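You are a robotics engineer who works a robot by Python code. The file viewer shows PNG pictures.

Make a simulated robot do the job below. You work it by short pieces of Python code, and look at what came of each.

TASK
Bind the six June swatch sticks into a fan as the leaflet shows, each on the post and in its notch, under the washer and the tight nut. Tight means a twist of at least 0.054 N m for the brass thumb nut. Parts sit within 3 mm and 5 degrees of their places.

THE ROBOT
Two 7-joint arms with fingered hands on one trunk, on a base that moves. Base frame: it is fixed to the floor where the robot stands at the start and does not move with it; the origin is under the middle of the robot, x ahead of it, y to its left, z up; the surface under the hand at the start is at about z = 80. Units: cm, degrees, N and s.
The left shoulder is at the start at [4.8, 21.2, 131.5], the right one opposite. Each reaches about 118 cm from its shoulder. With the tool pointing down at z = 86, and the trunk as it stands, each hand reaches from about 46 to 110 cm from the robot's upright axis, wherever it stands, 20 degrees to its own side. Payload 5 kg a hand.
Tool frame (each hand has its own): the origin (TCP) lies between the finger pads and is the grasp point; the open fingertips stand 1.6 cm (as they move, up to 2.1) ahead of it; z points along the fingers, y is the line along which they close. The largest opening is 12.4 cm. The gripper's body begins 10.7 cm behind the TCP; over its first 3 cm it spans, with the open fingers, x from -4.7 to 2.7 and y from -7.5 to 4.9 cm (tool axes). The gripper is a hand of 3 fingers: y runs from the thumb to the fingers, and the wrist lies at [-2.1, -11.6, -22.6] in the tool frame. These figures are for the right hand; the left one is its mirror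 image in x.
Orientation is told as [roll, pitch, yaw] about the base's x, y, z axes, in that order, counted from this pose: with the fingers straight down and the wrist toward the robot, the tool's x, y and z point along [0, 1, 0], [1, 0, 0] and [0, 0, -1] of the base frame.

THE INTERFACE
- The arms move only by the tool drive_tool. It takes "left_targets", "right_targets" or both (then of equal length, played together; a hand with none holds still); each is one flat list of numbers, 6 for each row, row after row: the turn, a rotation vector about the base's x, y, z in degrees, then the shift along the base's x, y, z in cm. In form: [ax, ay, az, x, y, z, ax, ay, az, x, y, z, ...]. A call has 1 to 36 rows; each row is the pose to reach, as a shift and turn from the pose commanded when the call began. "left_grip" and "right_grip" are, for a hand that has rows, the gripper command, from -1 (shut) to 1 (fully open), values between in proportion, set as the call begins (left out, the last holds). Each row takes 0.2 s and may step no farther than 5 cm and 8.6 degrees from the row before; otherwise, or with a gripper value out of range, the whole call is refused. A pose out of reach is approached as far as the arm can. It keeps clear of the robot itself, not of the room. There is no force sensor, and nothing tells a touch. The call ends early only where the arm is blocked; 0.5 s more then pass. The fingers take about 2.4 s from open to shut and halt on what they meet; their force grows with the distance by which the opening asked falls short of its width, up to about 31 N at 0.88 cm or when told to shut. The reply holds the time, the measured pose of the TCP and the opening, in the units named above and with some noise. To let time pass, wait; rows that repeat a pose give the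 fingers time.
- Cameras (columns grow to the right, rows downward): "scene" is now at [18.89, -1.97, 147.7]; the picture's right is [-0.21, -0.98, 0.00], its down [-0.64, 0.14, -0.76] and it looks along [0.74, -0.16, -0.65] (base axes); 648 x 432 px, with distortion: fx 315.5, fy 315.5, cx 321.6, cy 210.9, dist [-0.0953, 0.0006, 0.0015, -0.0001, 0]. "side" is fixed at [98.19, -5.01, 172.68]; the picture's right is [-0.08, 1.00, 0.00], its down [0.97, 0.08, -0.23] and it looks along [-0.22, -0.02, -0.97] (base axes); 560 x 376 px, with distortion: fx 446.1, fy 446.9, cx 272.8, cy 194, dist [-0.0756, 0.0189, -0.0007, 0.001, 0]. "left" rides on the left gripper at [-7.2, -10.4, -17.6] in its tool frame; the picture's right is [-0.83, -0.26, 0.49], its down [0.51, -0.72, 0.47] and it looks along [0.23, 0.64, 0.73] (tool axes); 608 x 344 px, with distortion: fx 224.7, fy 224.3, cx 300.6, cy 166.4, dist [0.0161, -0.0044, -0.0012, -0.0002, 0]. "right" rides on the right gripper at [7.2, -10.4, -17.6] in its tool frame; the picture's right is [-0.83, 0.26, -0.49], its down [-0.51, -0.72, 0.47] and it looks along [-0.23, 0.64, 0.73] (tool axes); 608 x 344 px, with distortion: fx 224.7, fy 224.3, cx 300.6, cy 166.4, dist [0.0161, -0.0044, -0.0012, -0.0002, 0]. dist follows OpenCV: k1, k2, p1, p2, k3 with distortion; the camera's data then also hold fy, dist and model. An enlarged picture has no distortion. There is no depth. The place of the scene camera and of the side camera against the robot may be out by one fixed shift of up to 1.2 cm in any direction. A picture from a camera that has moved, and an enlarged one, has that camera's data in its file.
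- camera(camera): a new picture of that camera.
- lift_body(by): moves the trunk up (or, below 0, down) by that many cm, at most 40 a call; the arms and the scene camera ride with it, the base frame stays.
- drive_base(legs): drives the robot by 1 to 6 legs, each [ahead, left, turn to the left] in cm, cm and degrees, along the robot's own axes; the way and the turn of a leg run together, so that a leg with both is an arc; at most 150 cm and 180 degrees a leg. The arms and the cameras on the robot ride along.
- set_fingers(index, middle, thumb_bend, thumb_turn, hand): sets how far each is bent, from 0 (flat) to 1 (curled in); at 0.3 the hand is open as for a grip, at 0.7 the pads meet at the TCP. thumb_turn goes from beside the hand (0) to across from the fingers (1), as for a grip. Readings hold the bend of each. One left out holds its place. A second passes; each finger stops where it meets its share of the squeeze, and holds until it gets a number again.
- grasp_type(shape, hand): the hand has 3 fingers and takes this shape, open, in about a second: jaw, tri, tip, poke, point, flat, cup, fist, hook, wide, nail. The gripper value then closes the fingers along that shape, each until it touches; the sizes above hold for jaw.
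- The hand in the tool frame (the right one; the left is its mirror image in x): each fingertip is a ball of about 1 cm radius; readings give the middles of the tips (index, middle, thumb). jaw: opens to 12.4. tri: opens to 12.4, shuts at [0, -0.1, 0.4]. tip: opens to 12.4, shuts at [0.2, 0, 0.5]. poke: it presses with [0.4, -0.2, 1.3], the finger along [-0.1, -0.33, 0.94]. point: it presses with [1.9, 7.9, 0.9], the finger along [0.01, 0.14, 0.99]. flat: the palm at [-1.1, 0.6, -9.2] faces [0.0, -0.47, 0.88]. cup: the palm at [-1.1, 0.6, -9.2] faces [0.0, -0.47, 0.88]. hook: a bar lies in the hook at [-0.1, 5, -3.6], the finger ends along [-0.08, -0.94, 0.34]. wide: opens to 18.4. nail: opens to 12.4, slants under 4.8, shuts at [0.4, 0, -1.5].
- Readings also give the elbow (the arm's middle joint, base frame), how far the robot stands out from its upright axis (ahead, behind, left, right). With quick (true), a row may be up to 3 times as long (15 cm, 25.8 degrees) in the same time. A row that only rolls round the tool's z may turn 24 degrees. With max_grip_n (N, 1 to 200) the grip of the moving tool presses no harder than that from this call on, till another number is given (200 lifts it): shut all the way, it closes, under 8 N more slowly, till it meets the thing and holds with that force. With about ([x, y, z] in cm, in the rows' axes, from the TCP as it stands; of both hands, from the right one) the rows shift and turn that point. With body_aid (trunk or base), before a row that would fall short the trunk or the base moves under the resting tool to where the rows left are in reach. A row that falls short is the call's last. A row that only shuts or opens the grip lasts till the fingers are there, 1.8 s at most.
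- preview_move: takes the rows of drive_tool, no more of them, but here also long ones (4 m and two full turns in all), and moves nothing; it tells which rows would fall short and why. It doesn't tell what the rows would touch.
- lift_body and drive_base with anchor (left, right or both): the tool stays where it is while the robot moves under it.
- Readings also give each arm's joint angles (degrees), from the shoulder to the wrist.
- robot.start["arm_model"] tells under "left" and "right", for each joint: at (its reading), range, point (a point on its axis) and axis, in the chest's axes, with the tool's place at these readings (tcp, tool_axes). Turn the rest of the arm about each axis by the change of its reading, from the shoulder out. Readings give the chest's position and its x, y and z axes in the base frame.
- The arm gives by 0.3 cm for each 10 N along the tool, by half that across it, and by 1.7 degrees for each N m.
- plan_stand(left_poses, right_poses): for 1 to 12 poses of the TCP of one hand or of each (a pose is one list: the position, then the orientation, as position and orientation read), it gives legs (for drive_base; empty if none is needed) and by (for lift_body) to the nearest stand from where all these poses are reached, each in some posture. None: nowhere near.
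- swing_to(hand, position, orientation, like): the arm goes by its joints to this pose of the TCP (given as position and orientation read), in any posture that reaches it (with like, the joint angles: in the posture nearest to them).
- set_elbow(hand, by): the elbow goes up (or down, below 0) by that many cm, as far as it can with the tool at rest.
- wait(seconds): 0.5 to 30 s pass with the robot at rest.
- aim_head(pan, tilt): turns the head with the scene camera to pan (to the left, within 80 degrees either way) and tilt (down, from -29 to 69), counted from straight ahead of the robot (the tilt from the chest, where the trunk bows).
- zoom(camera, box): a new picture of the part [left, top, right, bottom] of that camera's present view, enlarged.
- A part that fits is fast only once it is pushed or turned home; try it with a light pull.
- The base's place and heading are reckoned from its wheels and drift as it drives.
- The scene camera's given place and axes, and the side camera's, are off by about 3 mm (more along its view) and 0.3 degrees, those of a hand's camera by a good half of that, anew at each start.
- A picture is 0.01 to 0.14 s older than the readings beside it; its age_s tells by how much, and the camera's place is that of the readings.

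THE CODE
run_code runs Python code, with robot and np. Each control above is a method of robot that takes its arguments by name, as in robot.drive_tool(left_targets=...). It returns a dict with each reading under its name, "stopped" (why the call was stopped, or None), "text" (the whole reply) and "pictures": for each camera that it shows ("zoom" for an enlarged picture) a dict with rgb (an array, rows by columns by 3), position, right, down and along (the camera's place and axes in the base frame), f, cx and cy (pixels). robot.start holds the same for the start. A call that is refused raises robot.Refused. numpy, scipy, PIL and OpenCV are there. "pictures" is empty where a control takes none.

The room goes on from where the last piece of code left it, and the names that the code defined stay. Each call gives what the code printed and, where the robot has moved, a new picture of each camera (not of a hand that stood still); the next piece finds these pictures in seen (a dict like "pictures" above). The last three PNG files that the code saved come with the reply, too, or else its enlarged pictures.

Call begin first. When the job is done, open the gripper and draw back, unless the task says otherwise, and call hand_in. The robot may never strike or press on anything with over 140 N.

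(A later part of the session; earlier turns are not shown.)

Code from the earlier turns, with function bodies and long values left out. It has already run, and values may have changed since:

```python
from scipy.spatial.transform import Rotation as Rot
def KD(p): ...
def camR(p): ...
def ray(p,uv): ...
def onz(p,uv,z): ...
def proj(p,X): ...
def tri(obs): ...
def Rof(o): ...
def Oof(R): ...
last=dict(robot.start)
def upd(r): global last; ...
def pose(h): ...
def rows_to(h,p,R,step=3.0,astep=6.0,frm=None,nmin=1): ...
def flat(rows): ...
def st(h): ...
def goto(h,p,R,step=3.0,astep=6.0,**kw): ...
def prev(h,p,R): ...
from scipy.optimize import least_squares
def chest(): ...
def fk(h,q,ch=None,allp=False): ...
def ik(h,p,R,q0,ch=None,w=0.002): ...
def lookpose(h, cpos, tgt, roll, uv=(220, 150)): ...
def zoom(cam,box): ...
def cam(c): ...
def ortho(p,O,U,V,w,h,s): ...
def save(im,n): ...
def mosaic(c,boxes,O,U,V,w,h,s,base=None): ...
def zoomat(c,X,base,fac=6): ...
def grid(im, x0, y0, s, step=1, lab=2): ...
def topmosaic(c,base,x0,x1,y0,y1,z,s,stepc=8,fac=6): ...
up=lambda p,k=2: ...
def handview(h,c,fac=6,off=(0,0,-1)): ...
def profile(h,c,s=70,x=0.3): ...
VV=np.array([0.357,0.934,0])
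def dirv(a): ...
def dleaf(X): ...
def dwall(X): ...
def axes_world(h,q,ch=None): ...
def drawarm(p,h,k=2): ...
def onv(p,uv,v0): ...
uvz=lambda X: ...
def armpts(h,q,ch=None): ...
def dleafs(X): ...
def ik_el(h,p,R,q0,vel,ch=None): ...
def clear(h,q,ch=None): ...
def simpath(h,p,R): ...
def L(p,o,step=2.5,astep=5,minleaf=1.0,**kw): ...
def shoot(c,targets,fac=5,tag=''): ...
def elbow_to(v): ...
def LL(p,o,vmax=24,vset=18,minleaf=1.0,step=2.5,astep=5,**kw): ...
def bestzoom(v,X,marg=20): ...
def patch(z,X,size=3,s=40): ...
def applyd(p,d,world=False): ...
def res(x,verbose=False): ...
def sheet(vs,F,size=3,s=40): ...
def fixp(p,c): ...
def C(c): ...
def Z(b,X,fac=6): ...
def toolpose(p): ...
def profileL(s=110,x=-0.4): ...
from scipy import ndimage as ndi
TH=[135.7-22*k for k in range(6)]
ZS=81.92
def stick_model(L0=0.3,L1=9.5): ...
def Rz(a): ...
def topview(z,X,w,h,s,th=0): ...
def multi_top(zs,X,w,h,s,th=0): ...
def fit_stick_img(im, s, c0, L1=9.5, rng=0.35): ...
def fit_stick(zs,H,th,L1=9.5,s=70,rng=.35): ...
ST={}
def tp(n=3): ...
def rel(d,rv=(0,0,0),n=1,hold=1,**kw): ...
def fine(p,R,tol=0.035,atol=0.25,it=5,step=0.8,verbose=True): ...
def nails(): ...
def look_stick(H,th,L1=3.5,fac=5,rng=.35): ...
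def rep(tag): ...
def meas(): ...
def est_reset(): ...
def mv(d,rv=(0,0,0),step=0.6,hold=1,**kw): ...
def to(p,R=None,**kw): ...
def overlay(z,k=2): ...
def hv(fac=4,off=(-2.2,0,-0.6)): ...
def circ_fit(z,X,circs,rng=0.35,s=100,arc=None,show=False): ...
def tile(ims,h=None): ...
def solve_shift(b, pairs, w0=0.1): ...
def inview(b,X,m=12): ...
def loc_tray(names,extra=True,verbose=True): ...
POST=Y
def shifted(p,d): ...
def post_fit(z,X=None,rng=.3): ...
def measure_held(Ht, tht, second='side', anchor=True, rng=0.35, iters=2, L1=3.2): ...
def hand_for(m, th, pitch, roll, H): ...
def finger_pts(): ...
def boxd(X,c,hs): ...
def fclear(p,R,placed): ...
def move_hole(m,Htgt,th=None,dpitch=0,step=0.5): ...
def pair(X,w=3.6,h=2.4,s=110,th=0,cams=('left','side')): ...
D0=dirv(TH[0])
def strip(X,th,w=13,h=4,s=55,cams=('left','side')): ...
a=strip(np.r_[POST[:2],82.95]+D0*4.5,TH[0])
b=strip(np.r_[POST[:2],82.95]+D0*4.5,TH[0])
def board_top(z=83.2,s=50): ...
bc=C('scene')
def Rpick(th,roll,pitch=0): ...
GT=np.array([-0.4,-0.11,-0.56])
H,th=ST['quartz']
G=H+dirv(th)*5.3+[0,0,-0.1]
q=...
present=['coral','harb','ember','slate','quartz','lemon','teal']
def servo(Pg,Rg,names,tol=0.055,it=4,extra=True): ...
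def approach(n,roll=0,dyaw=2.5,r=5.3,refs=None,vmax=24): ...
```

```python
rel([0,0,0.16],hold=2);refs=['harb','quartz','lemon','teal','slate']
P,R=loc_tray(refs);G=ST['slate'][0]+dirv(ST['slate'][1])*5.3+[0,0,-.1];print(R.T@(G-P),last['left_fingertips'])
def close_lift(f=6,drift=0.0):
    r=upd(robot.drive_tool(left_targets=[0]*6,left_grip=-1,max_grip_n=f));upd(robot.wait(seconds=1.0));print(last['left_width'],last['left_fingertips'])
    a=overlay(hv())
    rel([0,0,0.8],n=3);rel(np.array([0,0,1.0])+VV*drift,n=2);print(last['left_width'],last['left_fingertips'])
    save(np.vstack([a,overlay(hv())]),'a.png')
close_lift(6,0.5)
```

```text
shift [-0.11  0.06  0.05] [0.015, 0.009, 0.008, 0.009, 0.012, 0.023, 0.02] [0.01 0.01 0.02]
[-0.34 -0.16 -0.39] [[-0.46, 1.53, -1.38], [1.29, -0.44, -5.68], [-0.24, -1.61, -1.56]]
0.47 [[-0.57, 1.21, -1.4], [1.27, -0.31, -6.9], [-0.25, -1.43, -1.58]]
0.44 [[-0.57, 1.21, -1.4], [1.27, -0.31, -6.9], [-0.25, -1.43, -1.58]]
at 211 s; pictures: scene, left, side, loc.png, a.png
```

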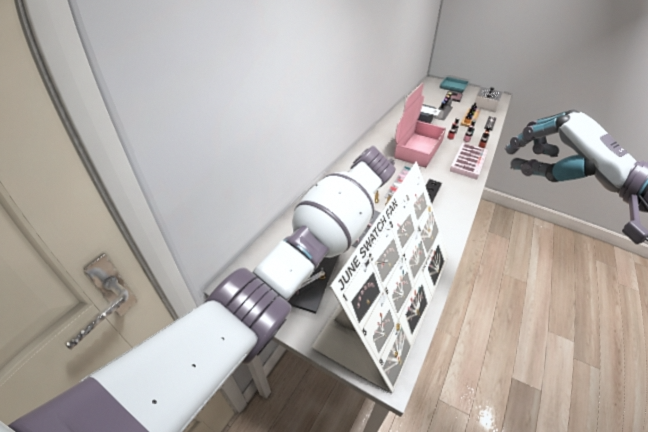

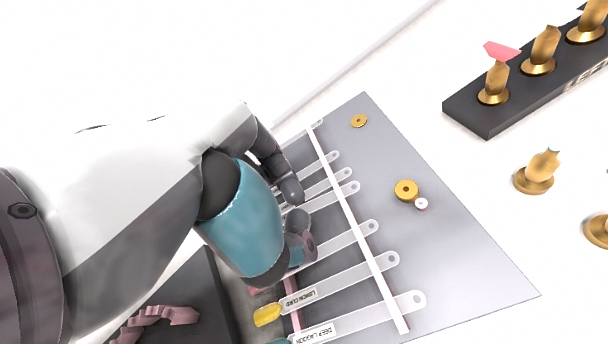

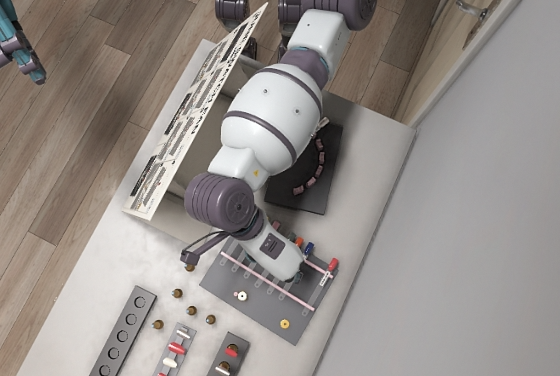

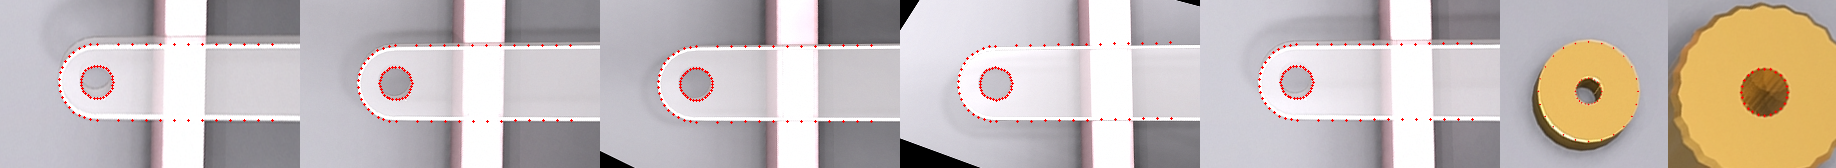

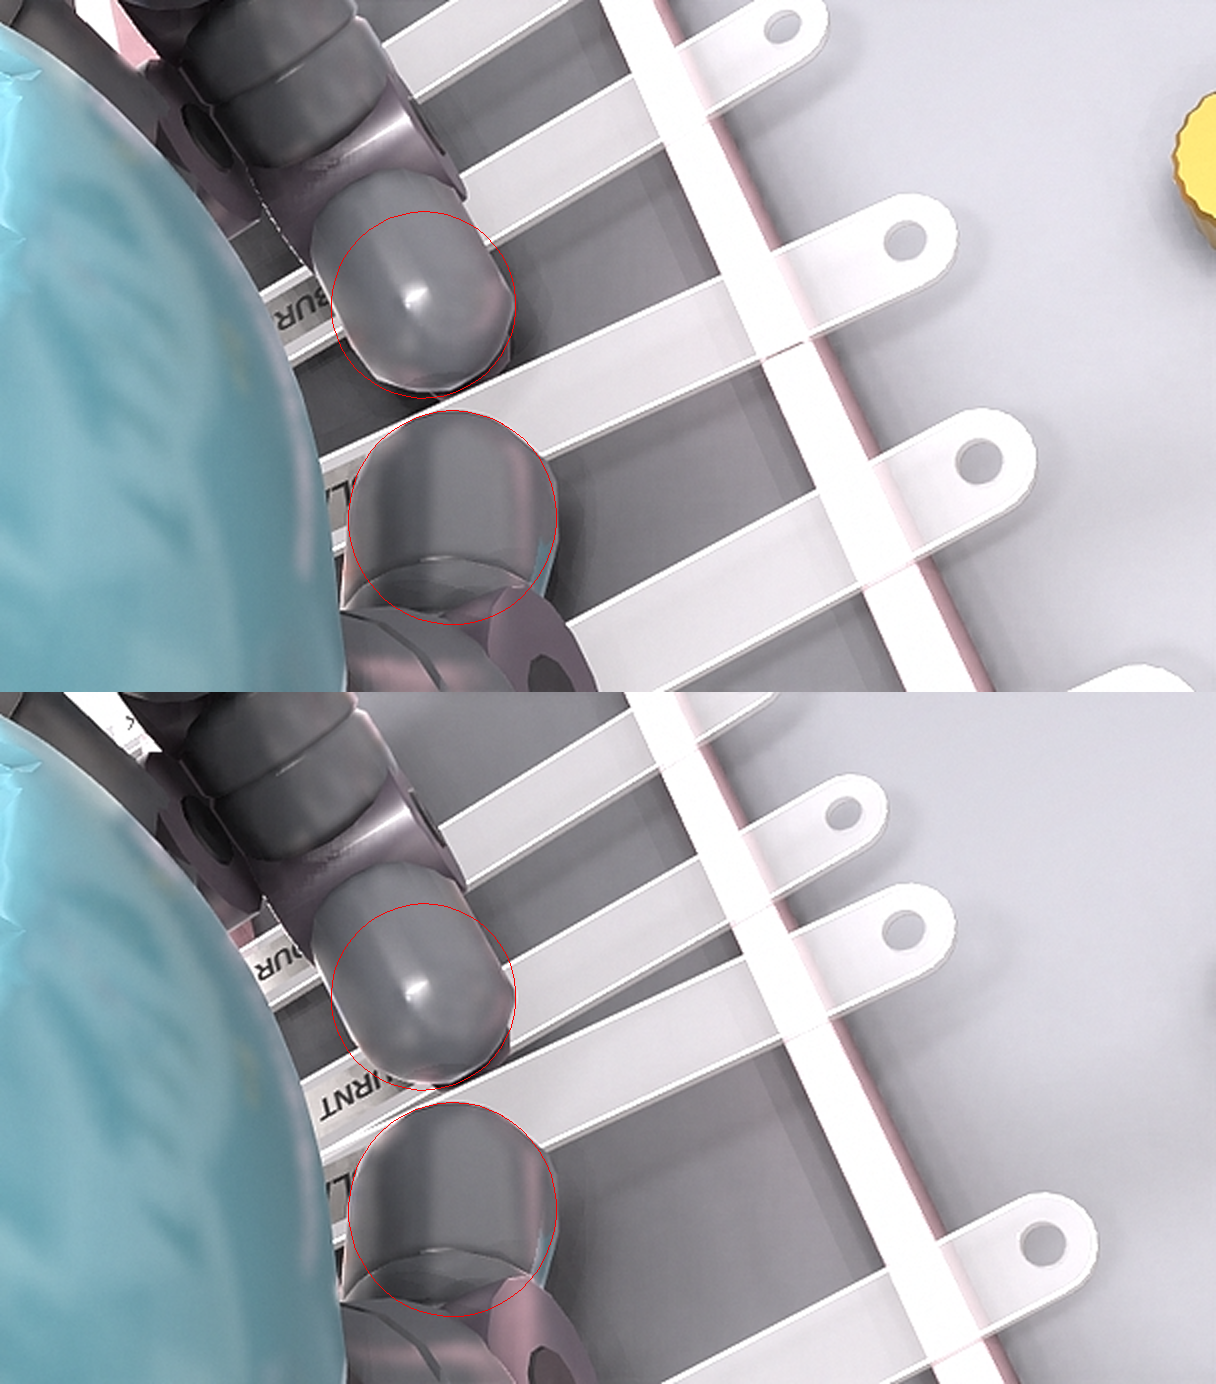

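```python
GT=np.array([-0.4,-0.11,-0.47])
H,th=ST['diam'];th=152.8;G=H+dirv(th)*5.3+[0,0,-0.1];Rg=Rpick(th+4.5,0);Pg=G-Rg@GT
rel(np.array([0,0,1.5])+VV*1.5,n=2)
LL(Pg+[0,0,3],Rg,step=1.5);L(Pg+[0,0,1.3],Rg,step=1)
refs=['harb','quartz','lemon']
servo(Pg+[0,0,0.8],Rg,refs,tol=0.08)
save(overlay(hv(3)),'a.png')
```

```text
left [94.83, 1.64, 84.36] [0.0, -0.4, 67.3] w 0.44 q [71.8, 1.2, -28.4, 47.5, -14.3, -93.0, 84.0] elb [46.14, 5.44, 105.31] stopped None t 212.8
   clear (6.8, 12.5, 13.9, array([ 41.2,  21.4, 105.5])) chest [4.16, -15.15, 132.52]
left [94.98, 1.56, 82.74] [0.0, 0.2, 67.4] w 0.44 q [71.9, 0.6, -28.1, 44.7, -14.2, -90.9, 84.7] elb [46.01, 4.72, 105.71] stopped None t 213.7
   clear (6.9, 12.5, 14.3, array([ 41.4,  21. , 105.6])) chest [4.14, -15.14, 132.52]
  servo [-0.01 -0.02 -0.47] [ 0.19 -0.18  0.01]
  servo [ 0.03 -0.01 -0.08] [ 0.18 -0.17 -0.04]
at 214 s; pictures: scene, left, side, loc.png, a.png
```

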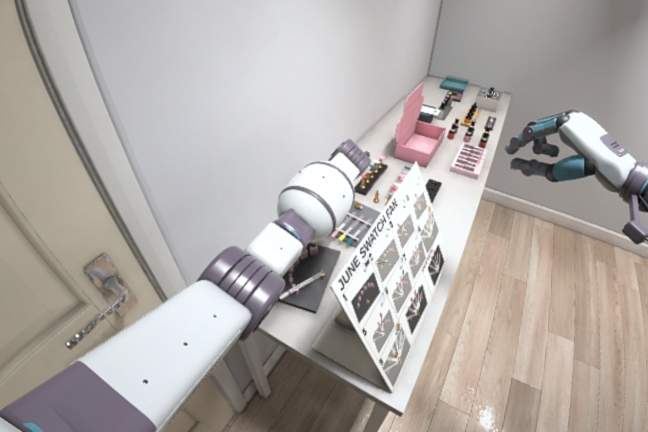

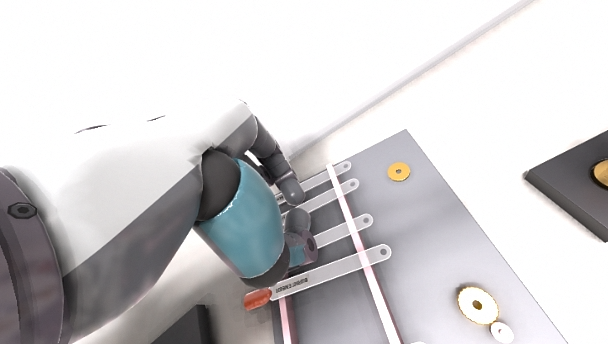

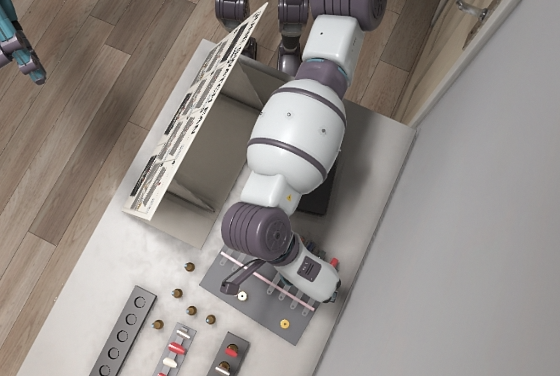

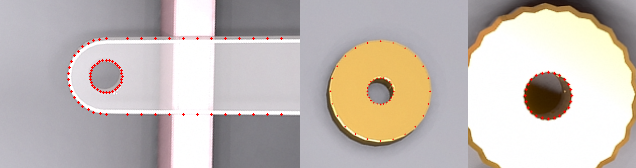

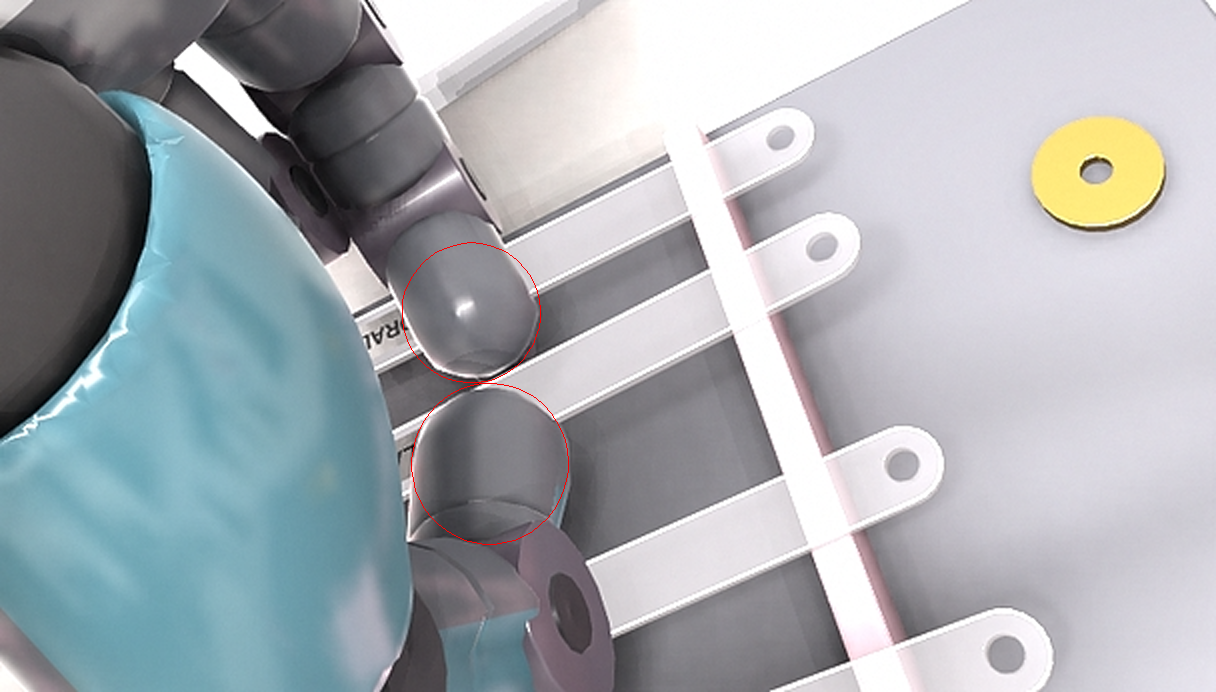

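```python
rel([0,0,-0.7],n=3,hold=2)
r=upd(robot.drive_tool(left_targets=[0]*6,left_grip=-0.85));upd(robot.wait(seconds=0.6));print(last['left_width'],last['left_fingertips'])
rel([0,0,1.0],n=3);rel([0,0,2.5],n=2);LL([93,-1,87],[0,3,63])
b=C('left');d=loc_tray(['harb','quartz','lemon'])[0]-toolpose(b)[0];b=shifted(b,d);ims=[]
for n,g in (('slate','diam'),('ember','ember'),('coral','coral')):
    H,th=ST[g];z=shifted(Z(b,H+dirv(th)*2,5),d);Hh,t,sc,o=fit_stick([z],H,th,4.5,rng=.45);print(n,Hh,t,Hh-H);ims.append(o)
    if n!='coral': ST[n]=(Hh,t)
save(np.vstack(ims),'b.png')
Pg,Rg=approach('quartz',roll=6,dyaw=1.5,refs=['harb','ember','quartz','lemon','teal'])
```

```text
0.85 [[-0.6, 1.51, -1.46], [1.22, -0.42, -5.71], [-0.34, -1.47, -1.69]]
left [92.96, -0.87, 86.97] [0.0, 3.0, 63.0] w 0.85 q [69.9, 2.2, -28.2, 56.3, -10.8, -97.6, 79.3] elb [45.16, 6.35, 103.92] stopped None t 219.9
   clear (6.0, 13.2, 12.5, array([ 40. ,  21.9, 104.2])) chest [4.14, -15.16, 132.48]
  shift [-0.02  0.22  0.11] [0.01, 0.015, 0.013, 0.023, 0.02] [0.01 0.01 0.03]
slate [100.06  -0.76  81.92] 156.70283856987837 [0.11 0.3  0.  ]
ember [97.41 -5.77 81.92] 152.6920263862457 [0.14 0.09 0.  ]
coral [101.11   1.51  81.92] 152.56794209433903 [0.08 0.03 0.  ]
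left [89.8, -7.31, 86.47] [-0.1, 5.9, 65.3] w 0.86 q [67.5, -1.8, -27.7, 59.5, -12.0, -102.4, 83.2] elb [43.77, 2.88, 102.4] stopped None t 221.0
   clear (0.8, 17.8, 15.2, array([ 40.1,  18.3, 102.6])) chest [4.14, -15.16, 132.48]
Traceback (most recent call last):
  File "code55", line 10, in <module>
    Pg,Rg=approach('quartz',roll=6,dyaw=1.5,refs=['harb','ember','quartz','lemon','teal'])
          ~~~~~~~~^^^^^^^^^^^^^^^^^^^^^^^^^^^^^^^^^^^^^^^^^^^^^^^^^^^^^^^^^^^^^^^^^^^^^^^^
  File "code52", line 14, in approach
    LL(Pg+[0,0,5]+VV*1.0*(H@VV<30),Rg,vmax=vmax);L(Pg+[0,0,1.6],Rg,step=1,minleaf=0.8)
                                                 ~^^^^^^^^^^^^^^^^^^^^^^^^^^^^^^^^^^^^
  File "code18", line 14, in L
    assert m[0]>=minleaf and m[1]>1.5 and m[2]>1 and e<0.5,(m,e,q)
           ^^^^^^^^^^^^^^^^^^^^^^^^^^^^^^^^^^^^^^^^^^^^^^^
AssertionError: (array([ 0.5, 18.6, 15.8]), np.float64(0.0), array([ 66.,  -3., -28.,  57., -12., -99.,  85.]))
at 221 s; pictures: scene, left, side, loc.png, b.png
```

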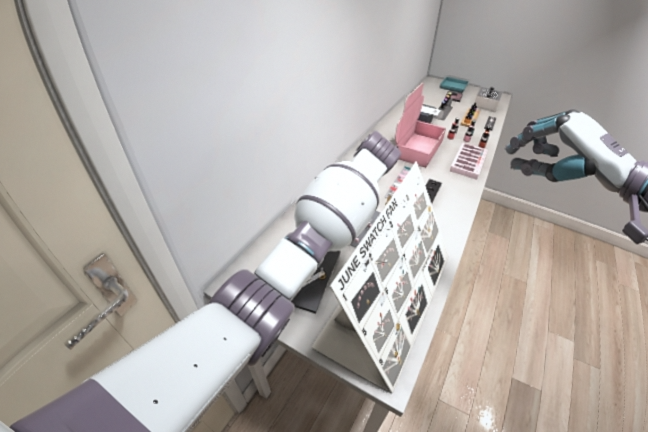

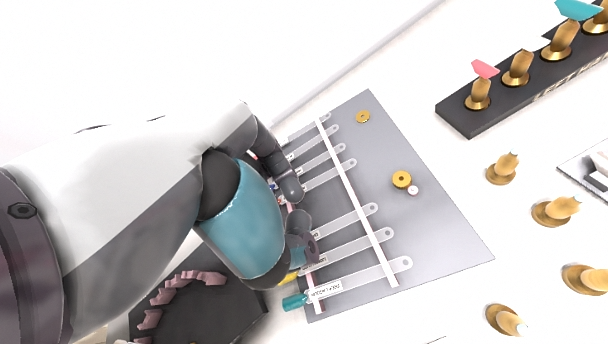

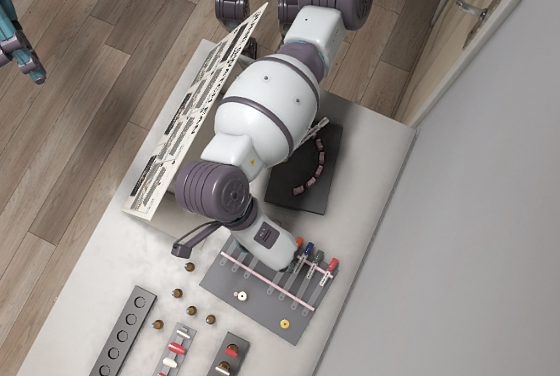

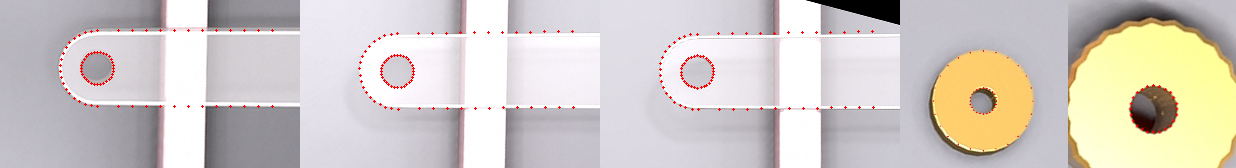

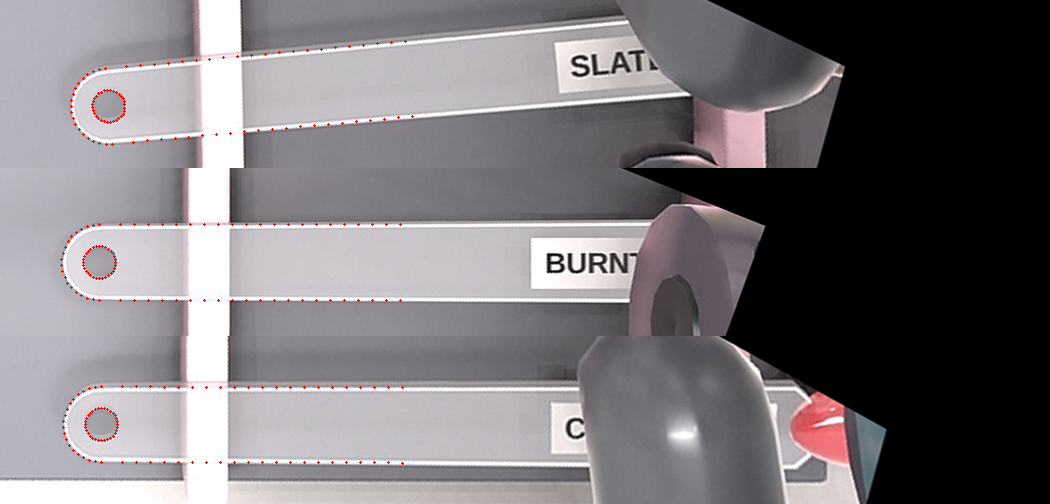

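```python
elbow_to(24);st('left');print(clear('left',last['left_joint angles']))
H,th=ST['quartz'];G=H+dirv(th)*5.3+[0,0,-0.1];Rg=Rpick(th+1,7);Pg=G-Rg@GT
for h in (3,1.6,0): print(simpath('left',Pg+[0,0,h],Rg))
```

```text
elbow 3.0 [ 40.5   23.62 105.5 ]
left [89.84, -7.3, 86.46] [0.1, 5.8, 65.2] w 0.86 q [72.4, 4.9, -43.4, 59.3, 5.1, -102.9, 92.4] elb [46.27, 7.6, 105.5] stopped None t 222.0
(2.9, 12.5, 11.7, array([ 40.3,  23.6, 105.5]))
(array([ 1.9, 13.1, 11.8]), np.float64(0.0), array([  71.,    4.,  -43.,   58.,    5., -101.,   93.]))
(array([ 1.4, 13.4, 11.9]), np.float64(0.0), array([ 71.,   4., -44.,  57.,   5., -99.,  93.]))
(array([ 1.6, 13.1, 11.8]), np.float64(0.0), array([ 71.,   4., -44.,  55.,   5., -98.,  93.]))
at 222 s; pictures: scene, side
```

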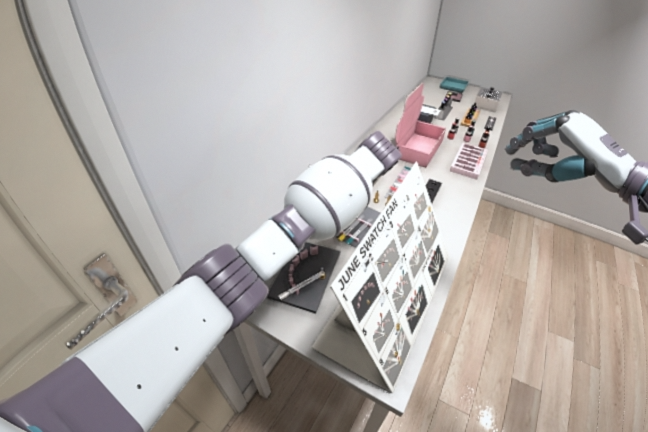

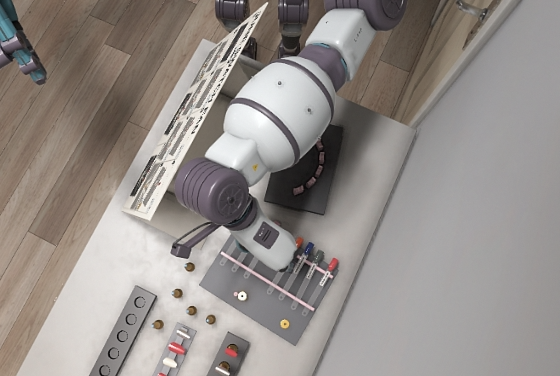

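```python
def descend(n,roll,dyaw,refs,gz=-0.5,r=5.3):
    H,th=ST[n];G=H+dirv(th)*r+[0,0,-0.1];Rg=Rpick(th+dyaw,roll);Pg=G-Rg@np.array([-0.4,-0.11,gz])
    L(Pg+[0,0,1.6],Rg,step=1,minleaf=0.8)
    servo(Pg+[0,0,0.8],Rg,refs,tol=0.07)
    rel([0,0,-0.5],n=3,hold=1)
    P,R=loc_tray(refs,verbose=False);print('  mid',Pg-P);rel(Pg-P,n=2,hold=2)
    P,R=servo(Pg,Rg,refs,it=1,tol=0.07);print('  G in tool',R.T@(G-P),last['left_width'],last['left_fingertips'],clear('left',last['left_joint angles']))
    save(overlay(hv()),'a.png');return Pg,Rg
Pg,Rg=descend('quartz',7,1,['harb','ember','quartz','lemon','teal'],gz=-0.53)
```

```text
left [89.68, -7.95, 82.82] [-0.1, 7.0, 64.7] w 0.86 q [70.9, 3.9, -43.0, 56.3, 4.8, -99.1, 92.7] elb [45.59, 6.87, 104.53] stopped None t 223.2
   clear (1.5, 13.5, 12.0, array([ 40. ,  22.6, 104.5])) chest [4.14, -15.16, 132.52]
  servo [-0.05 -0.19 -0.72] [ 0.16 -0.11 -0.09]
  servo [-0.02  0.09  0.05] [ 0.1  -0.02  0.07]
  servo [ 0.01 -0.05  0.04] [0.1  0.02 0.04]
  mid [ 0.05 -0.02 -0.34]
  servo [0.06 0.08 0.06] [0.15 0.03 0.06]
  servo [-0.02 -0.06 -0.07] [0.15 0.03 0.04]
  G in tool [-0.41 -0.16 -0.45] 0.86 [[-0.6, 1.51, -1.46], [1.22, -0.42, -5.71], [-0.34, -1.47, -1.69]] (1.6, 13.9, 12.1, array([ 39.9,  22.2, 104.1]))
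at 227 s; pictures: scene, left, side, loc.png, a.png
```

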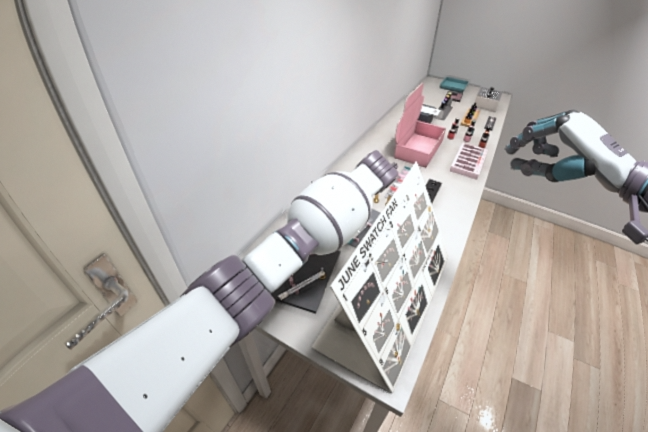

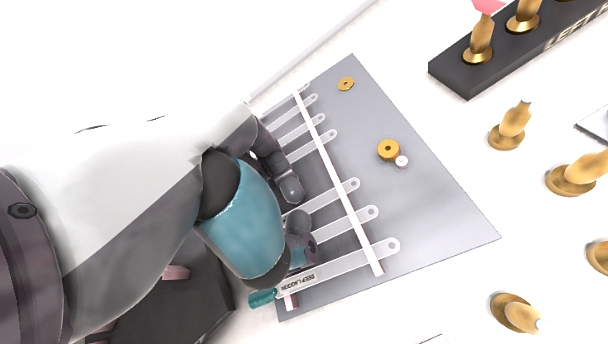

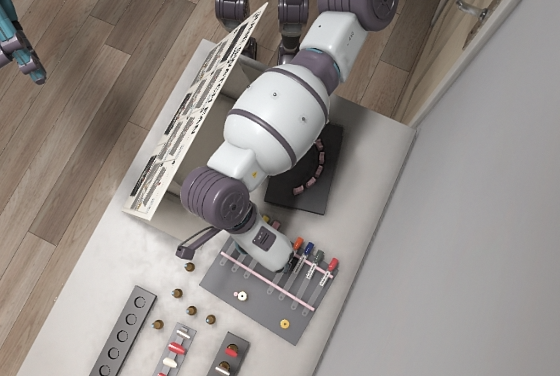

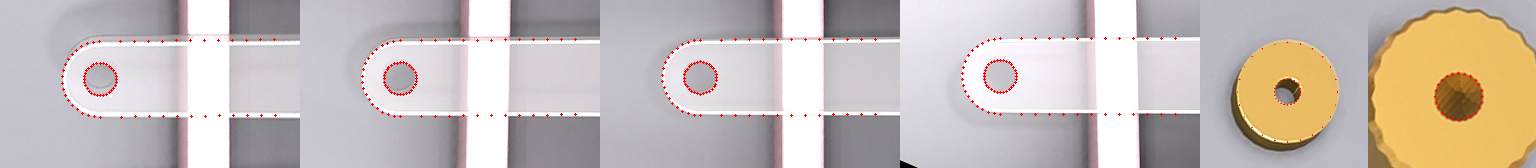

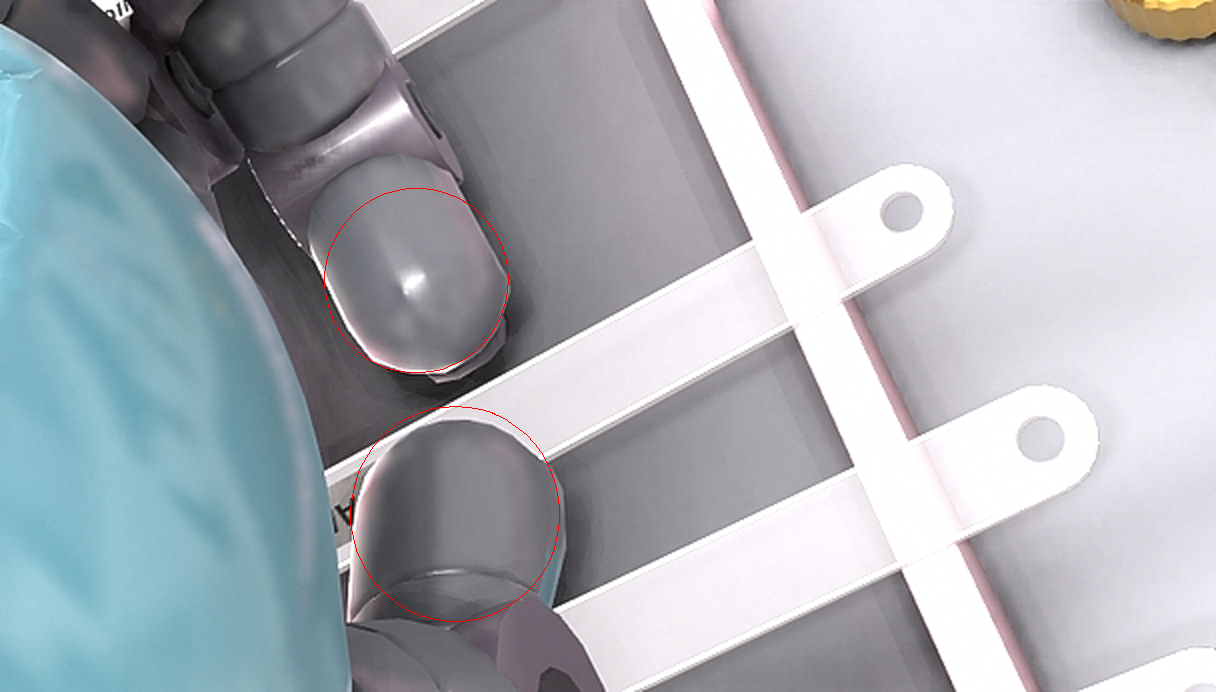

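```python
rel([0,0,-0.07],hold=2);P,R=loc_tray(['harb','ember','quartz','lemon','teal']);print(R.T@(G-P))
close_lift(7,0.8)
```

```text
shift [-0.04  0.15 -0.05] [0.01, 0.01, 0.009, 0.017, 0.028, 0.018] [0.01 0.01 0.02]
[-0.41 -0.17 -0.57]
0.29 [[-0.6, 1.07, -1.41], [1.2, -0.42, -7.08], [-0.23, -1.43, -1.62]]
0.29 [[-0.6, 1.07, -1.41], [1.2, -0.42, -7.08], [-0.25, -1.26, -1.7]]
at 232 s; pictures: scene, left, side, loc.png, a.png
```

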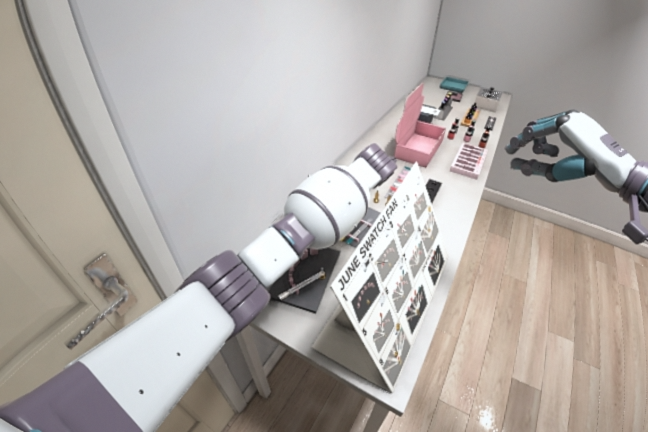

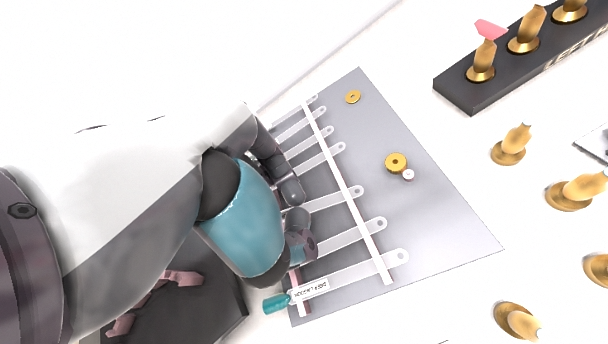

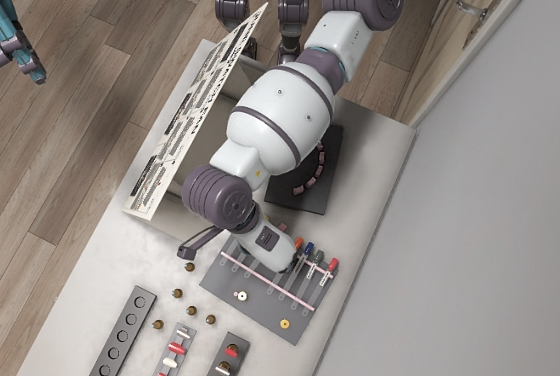

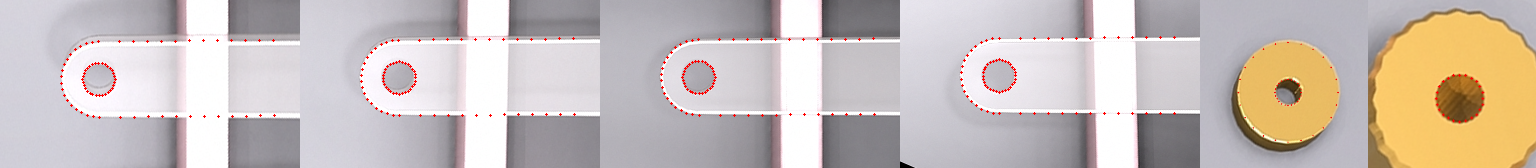

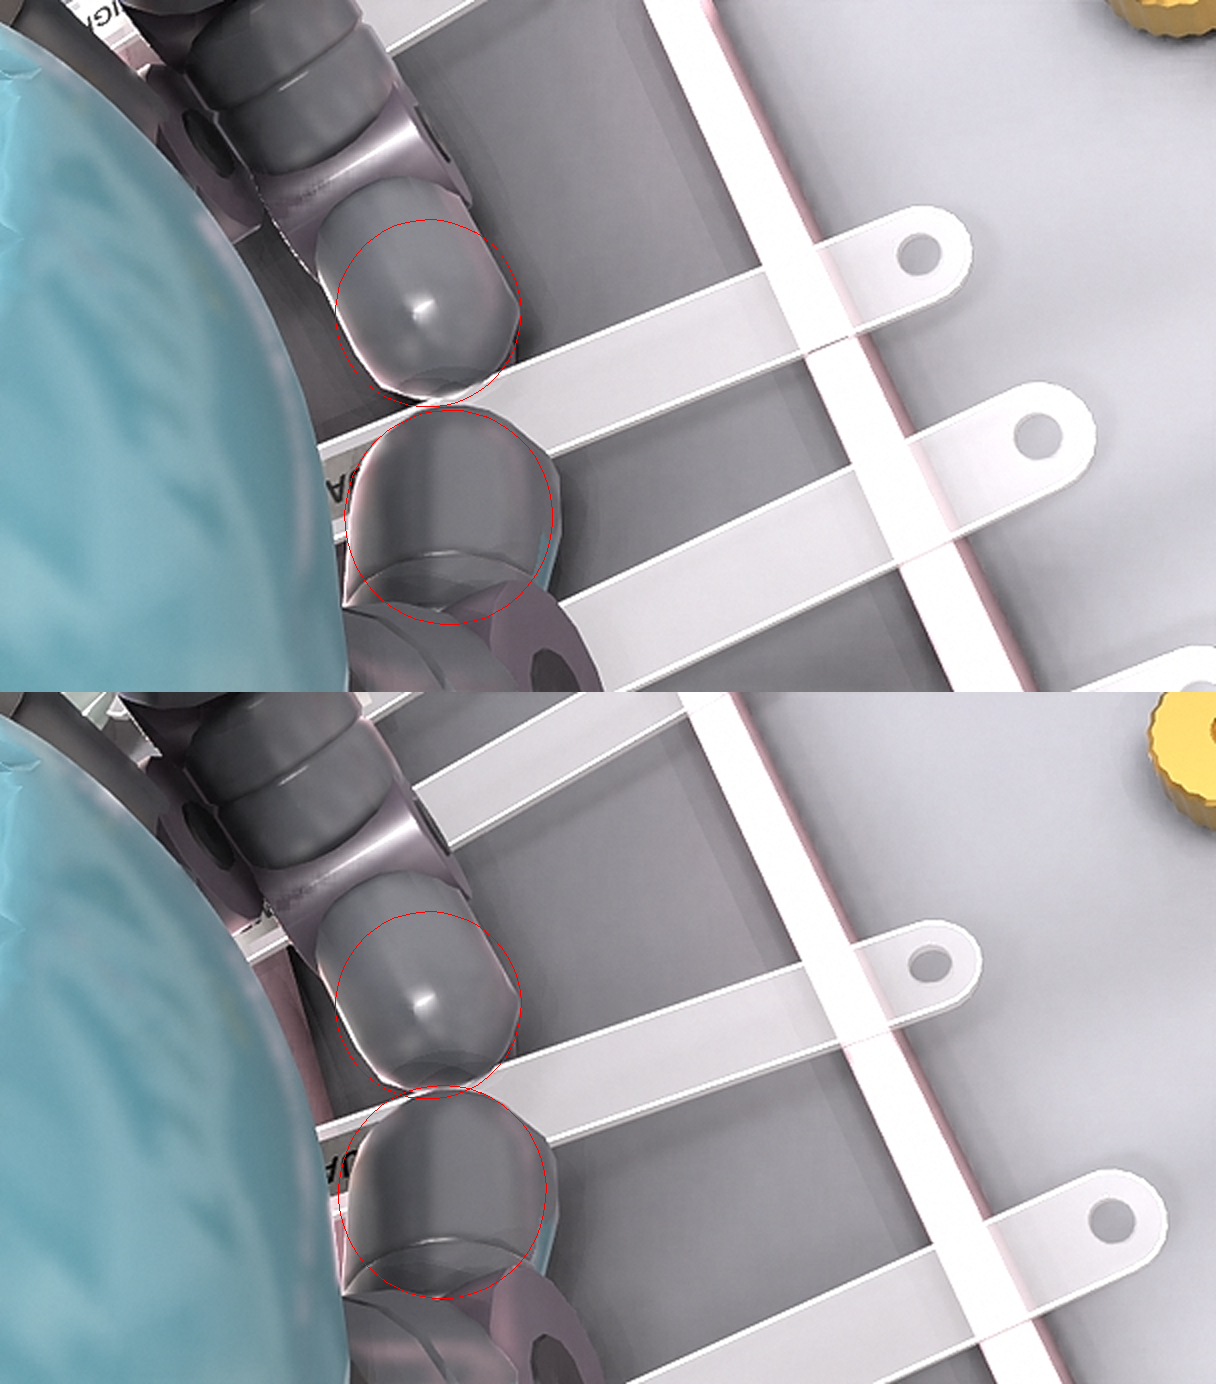

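```python
present.remove('quartz')
rel(np.array([0,0,3.5])+VV*2,n=3)
LL([81,0,90],[0,0,38],step=2,astep=4)
LL([70,2,88.5],[0,0,22],step=2,astep=4)
upd(robot.wait(seconds=0.5))
def rawview():
    bl,bs,bc=C('left'),C('side'),C('scene');P,R=toolpose(bl);Hg=P+R@[-5.7,-0.5,-0.7]
    zl,zs_,zc=Z(bl,Hg+R[:,0]*2,5),Z(bs,Hg+R[:,0]*4),Z(bc,Hg+R[:,0]*4)
    pad=lambda im:np.pad(im,((0,440-im.shape[0]),(0,0),(0,0)))
    save(np.hstack([pad(zl['rgb']),pad(zs_['rgb'])]),'a.png');return zl,zs_,P,R
zl,zs_,P,R=rawview()
```

```text
elbow -3.2 [ 40.06  19.86 103.1 ]
   elbow -2.0 [34.07 19.44 96.61]
left [81.17, -0.01, 89.92] [-0.3, 0.1, 38.1] w 0.28 q [51.7, 9.3, -24.1, 93.6, -10.5, -100.3, 54.5] elb [34.83, 12.43, 93.56] stopped None t 237.6
   clear (5.3, 12.3, 9.0, array([27.9, 23.8, 93.8])) chest [4.17, -15.19, 132.51]
   elbow -1.5 [28.13 20.7  92.85]
   elbow -2.0 [22.87 19.56 89.43]
left [69.92, 1.99, 88.49] [0.3, -0.2, 22.2] w 0.18 q [37.1, 13.8, -19.2, 113.2, -5.6, -97.8, 39.5] elb [23.98, 16.25, 88.34] stopped None t 241.7
   clear (3.6, 12.2, 9.8, array([16.6, 23.9, 88.6])) chest [4.22, -15.01, 132.52]
at 242 s; pictures: scene, left, side, a.png
```

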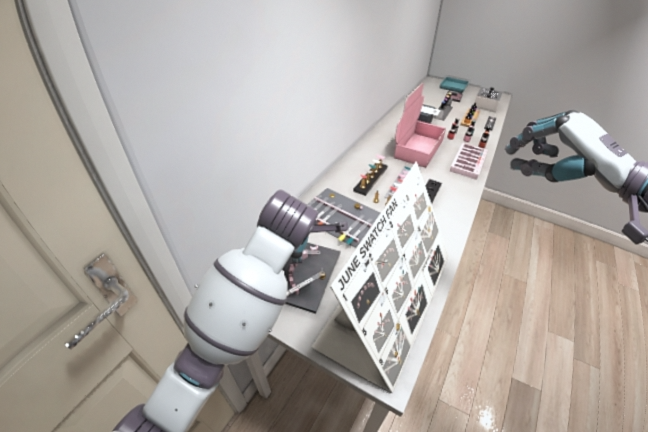

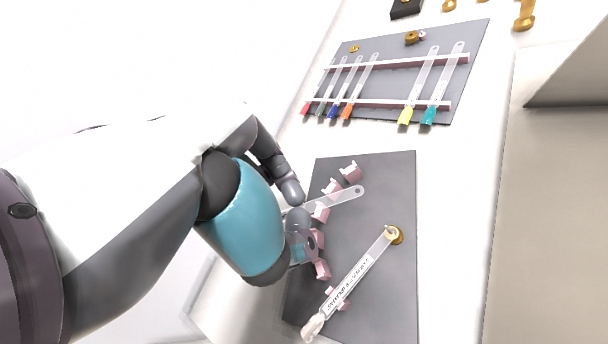

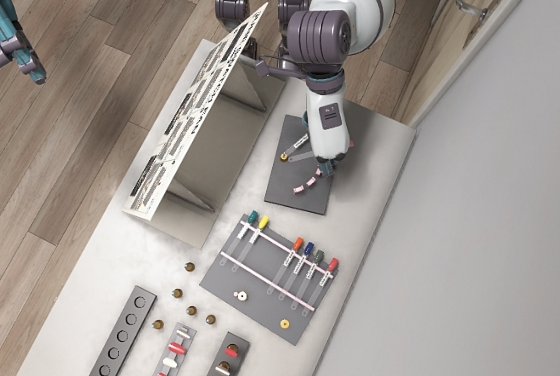

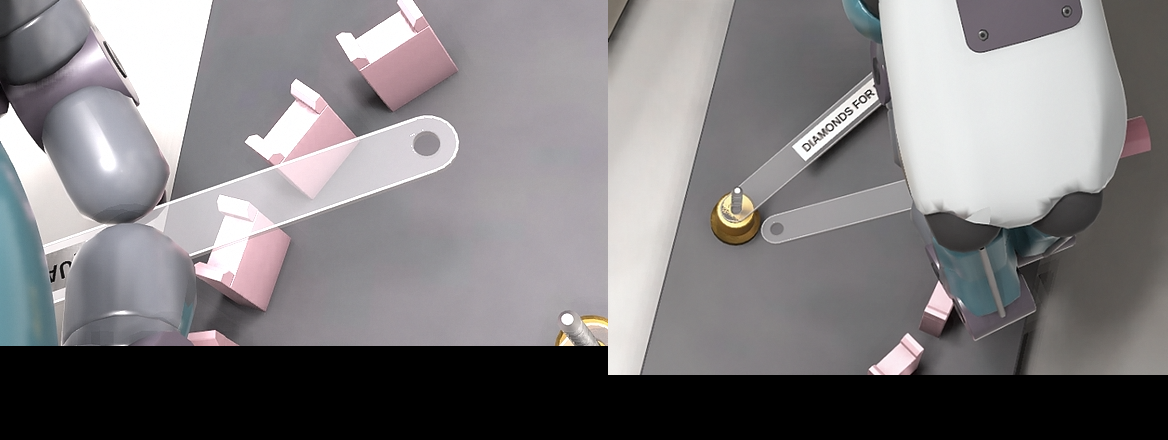

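```python
Hh,rs=tri([(zl,(426,143)),(zs_,(777-608,229))]);print(Hh,rs,R.T@(Hh-P))
m=measure_held(R.T@(Hh-P),np.array([0.98,0.17,0]))
def widths(m):
    out=[];ims=[]
    for c in('left','side'):
        b=C(c);d=(m['P']-toolpose(b)[0]) if c=='left' else 0;z=shifted(Z(b,m['H']+m['D']*1.5),d)
        D=m['D'];Y=np.cross([0,0,1.],D);Y/=np.linalg.norm(Y);s=200
        im,_=ortho(z,m['H']+D*0.6+Y*1.0,D,-Y,2.0,2.0,s);pr=im.astype(float).mean(2).mean(1);rid=ndi.gaussian_filter1d(pr,2)-ndi.gaussian_filter1d(pr,10)
        i1=30+rid[30:160].argmax();i2=240+rid[240:370].argmax();ya,yb=1-i1/s,1-i2/s;ims.append(im)
        o=z['position']-m['H'];N=np.cross(D,Y);out.append((ya,yb,o@Y,o@N))
    def f(x):
        r=[]
        for ya,yb,oy,on in out:
            for sg,yy in((1,ya),(-1,yb)):
                py=x[1]+sg*.52*np.cos(x[0]);pn=x[2]+sg*.52*np.sin(x[0]);r.append(oy+(py-oy)*on/(on-pn)-yy)
        return r+[x[1]*.1,x[2]*.1]
    s_=least_squares(f,[0,0,0]);print('  widths',[round(a-b,3) for a,b,_,_ in out],'roll (thumb side up)',round(np.degrees(s_.x[0]),1),'off',s_.x[1:],np.round(s_.fun[:4],3));return np.degrees(s_.x[0]),ims
ro,ims=widths(m);save(np.hstack(ims),'b.png');print(last['left_width'],last['left_fingertips'])
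```

```text
[71.47 -3.36 87.98] [0.09 0.09] [-5.55 -0.55  0.32]
  hole-post [2.29 1.4  3.15] res [0.02 0.02] dir 104.0 pitch 4.2 shift [-0.02  0.16  0.02] tool [-5.64 -0.6   0.25] [ 0.99  0.14 -0.07]
  widths [np.float64(1.085), np.float64(0.885)] roll (thumb side up) -15.8 off [0.06 0.12] [ 0.04 -0.03  0.01 -0.02]
0.18 [[-0.6, 1.07, -1.41], [1.16, -0.29, -7.13], [-0.28, -1.24, -1.68]]
at 242 s; pictures: fit.png, b.png
```

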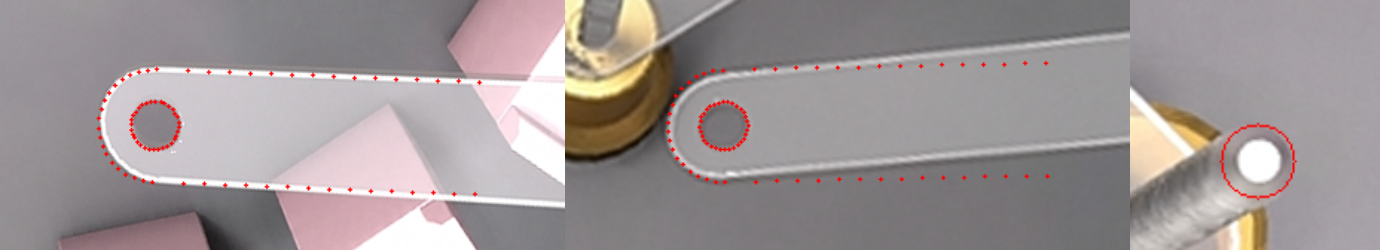

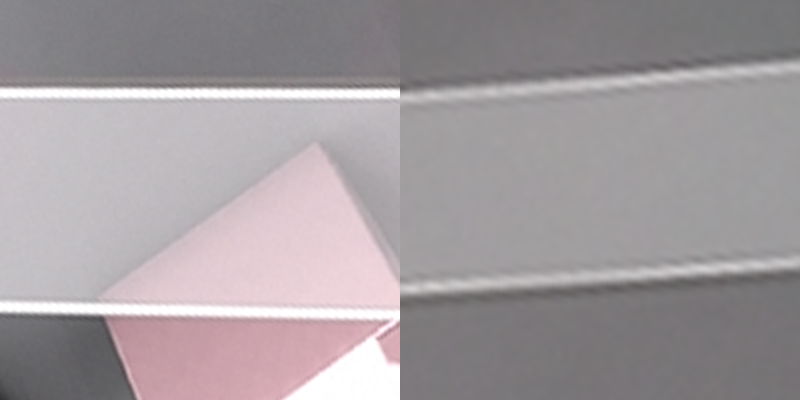

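```python
m=measure_held(m['Ht'],np.array([0.97,0.19,-0.15]),iters=3);ro,ims=widths(m)
Hs=np.array([96.19,-8.4,ZS])-dirv(63)*0.25
p,Rg=hand_for(m,150,0,3,Hs);print(p,Oof(Rg))
q,e=ik_el('left',p,Rg,np.array(last['left_joint angles']),23);print(q.round(),clear('left',q))
```

```text
hole-post [2.29 1.4  3.16] res [0.01 0.01] dir 103.3 pitch 3.1 shift [-0.02  0.16  0.02] tool [-5.65 -0.6   0.24] [ 0.99  0.16 -0.05]
  widths [np.float64(1.09), np.float64(0.85)] roll (thumb side up) -19.9 off [0.08 0.14] [ 0.04 -0.04  0.01 -0.01]
[91.02 -6.03 81.9 ] [-2.29  3.4  68.96]
[ 72.   4. -45.  54.   3. -97.  98.] (2.3, 13.1, 11.9, array([ 40.3,  23. , 104.9]))
at 242 s; pictures: fit.png
```

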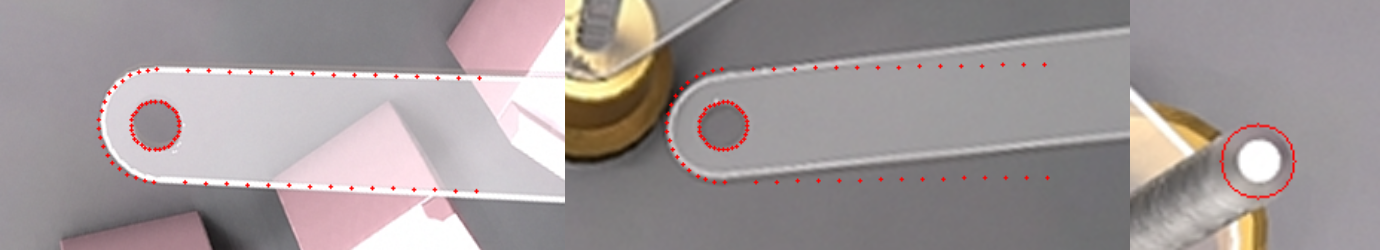

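```python
Gt=np.array([-0.43,-0.1,-0.75]);m['Dt']=(Gt-m['Ht'])/np.linalg.norm(Gt-m['Ht'])
p,Rg=hand_for(m,152.5,2,3,Hs);print(p,Oof(Rg))
LL([81,0,89.5],[0,0,38],step=2,astep=4)
LL(p+[0,0,4.5]+VV*2,Rg,step=2,astep=4,vmax=26,vset=22)
if np.array(last['left_elbow'])@VV<21.5: elbow_to(23.5)
L(p+[0,0,1.5],Rg,step=1)
refs=['harb','ember','lemon','teal']
servo(p+[0,0,0.9],Rg,refs,tol=0.1);save(overlay(hv(3)),'a.png');print(last['left_width'])
```

```text
[91.07 -6.   81.3 ] [-8.41  3.82 68.05]
   elbow -1.7 [22.62 21.11 89.58]
left [80.81, -0.06, 89.38] [0.0, -0.2, 37.8] w 0.2 q [52.0, 10.9, -26.4, 93.6, -9.0, -100.2, 56.4] elb [34.73, 13.57, 93.78] stopped None t 245.3
   clear (5.3, 11.0, 7.8, array([27.5, 25.1, 93.9])) chest [4.28, -14.99, 132.45]
left [91.91, -4.24, 85.54] [-8.1, 3.9, 68.3] w 0.2 q [63.9, -1.5, -22.6, 62.4, -18.0, -95.9, 86.5] elb [42.28, 3.51, 100.37] stopped None t 247.9
   clear (2.7, 16.7, 14.3, array([ 38.3,  18.4, 100.4])) chest [4.31, -15.0, 132.49]
   elbow 2.0 [ 38.26  23.34 102.22]
left [91.26, -6.14, 83.04] [-8.2, 3.9, 68.3] w 0.2 q [66.0, 3.0, -35.4, 60.3, -6.6, -95.3, 95.6] elb [43.35, 6.42, 101.27] stopped None t 250.2
   clear (2.7, 14.5, 11.4, array([ 38.1,  21.6, 101.5])) chest [4.28, -15.03, 132.52]
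  servo [-0.13 -0.01 -0.74] [-0.11 -0.27 -0.12]
  servo [ 0.07 -0.13 -0.04] [-0.02 -0.14 -0.1 ]
  servo [-0.06  0.01  0.06] [-0.03 -0.26 -0.13]
0.2
at 252 s; pictures: scene, left, side, loc.png, a.png
```

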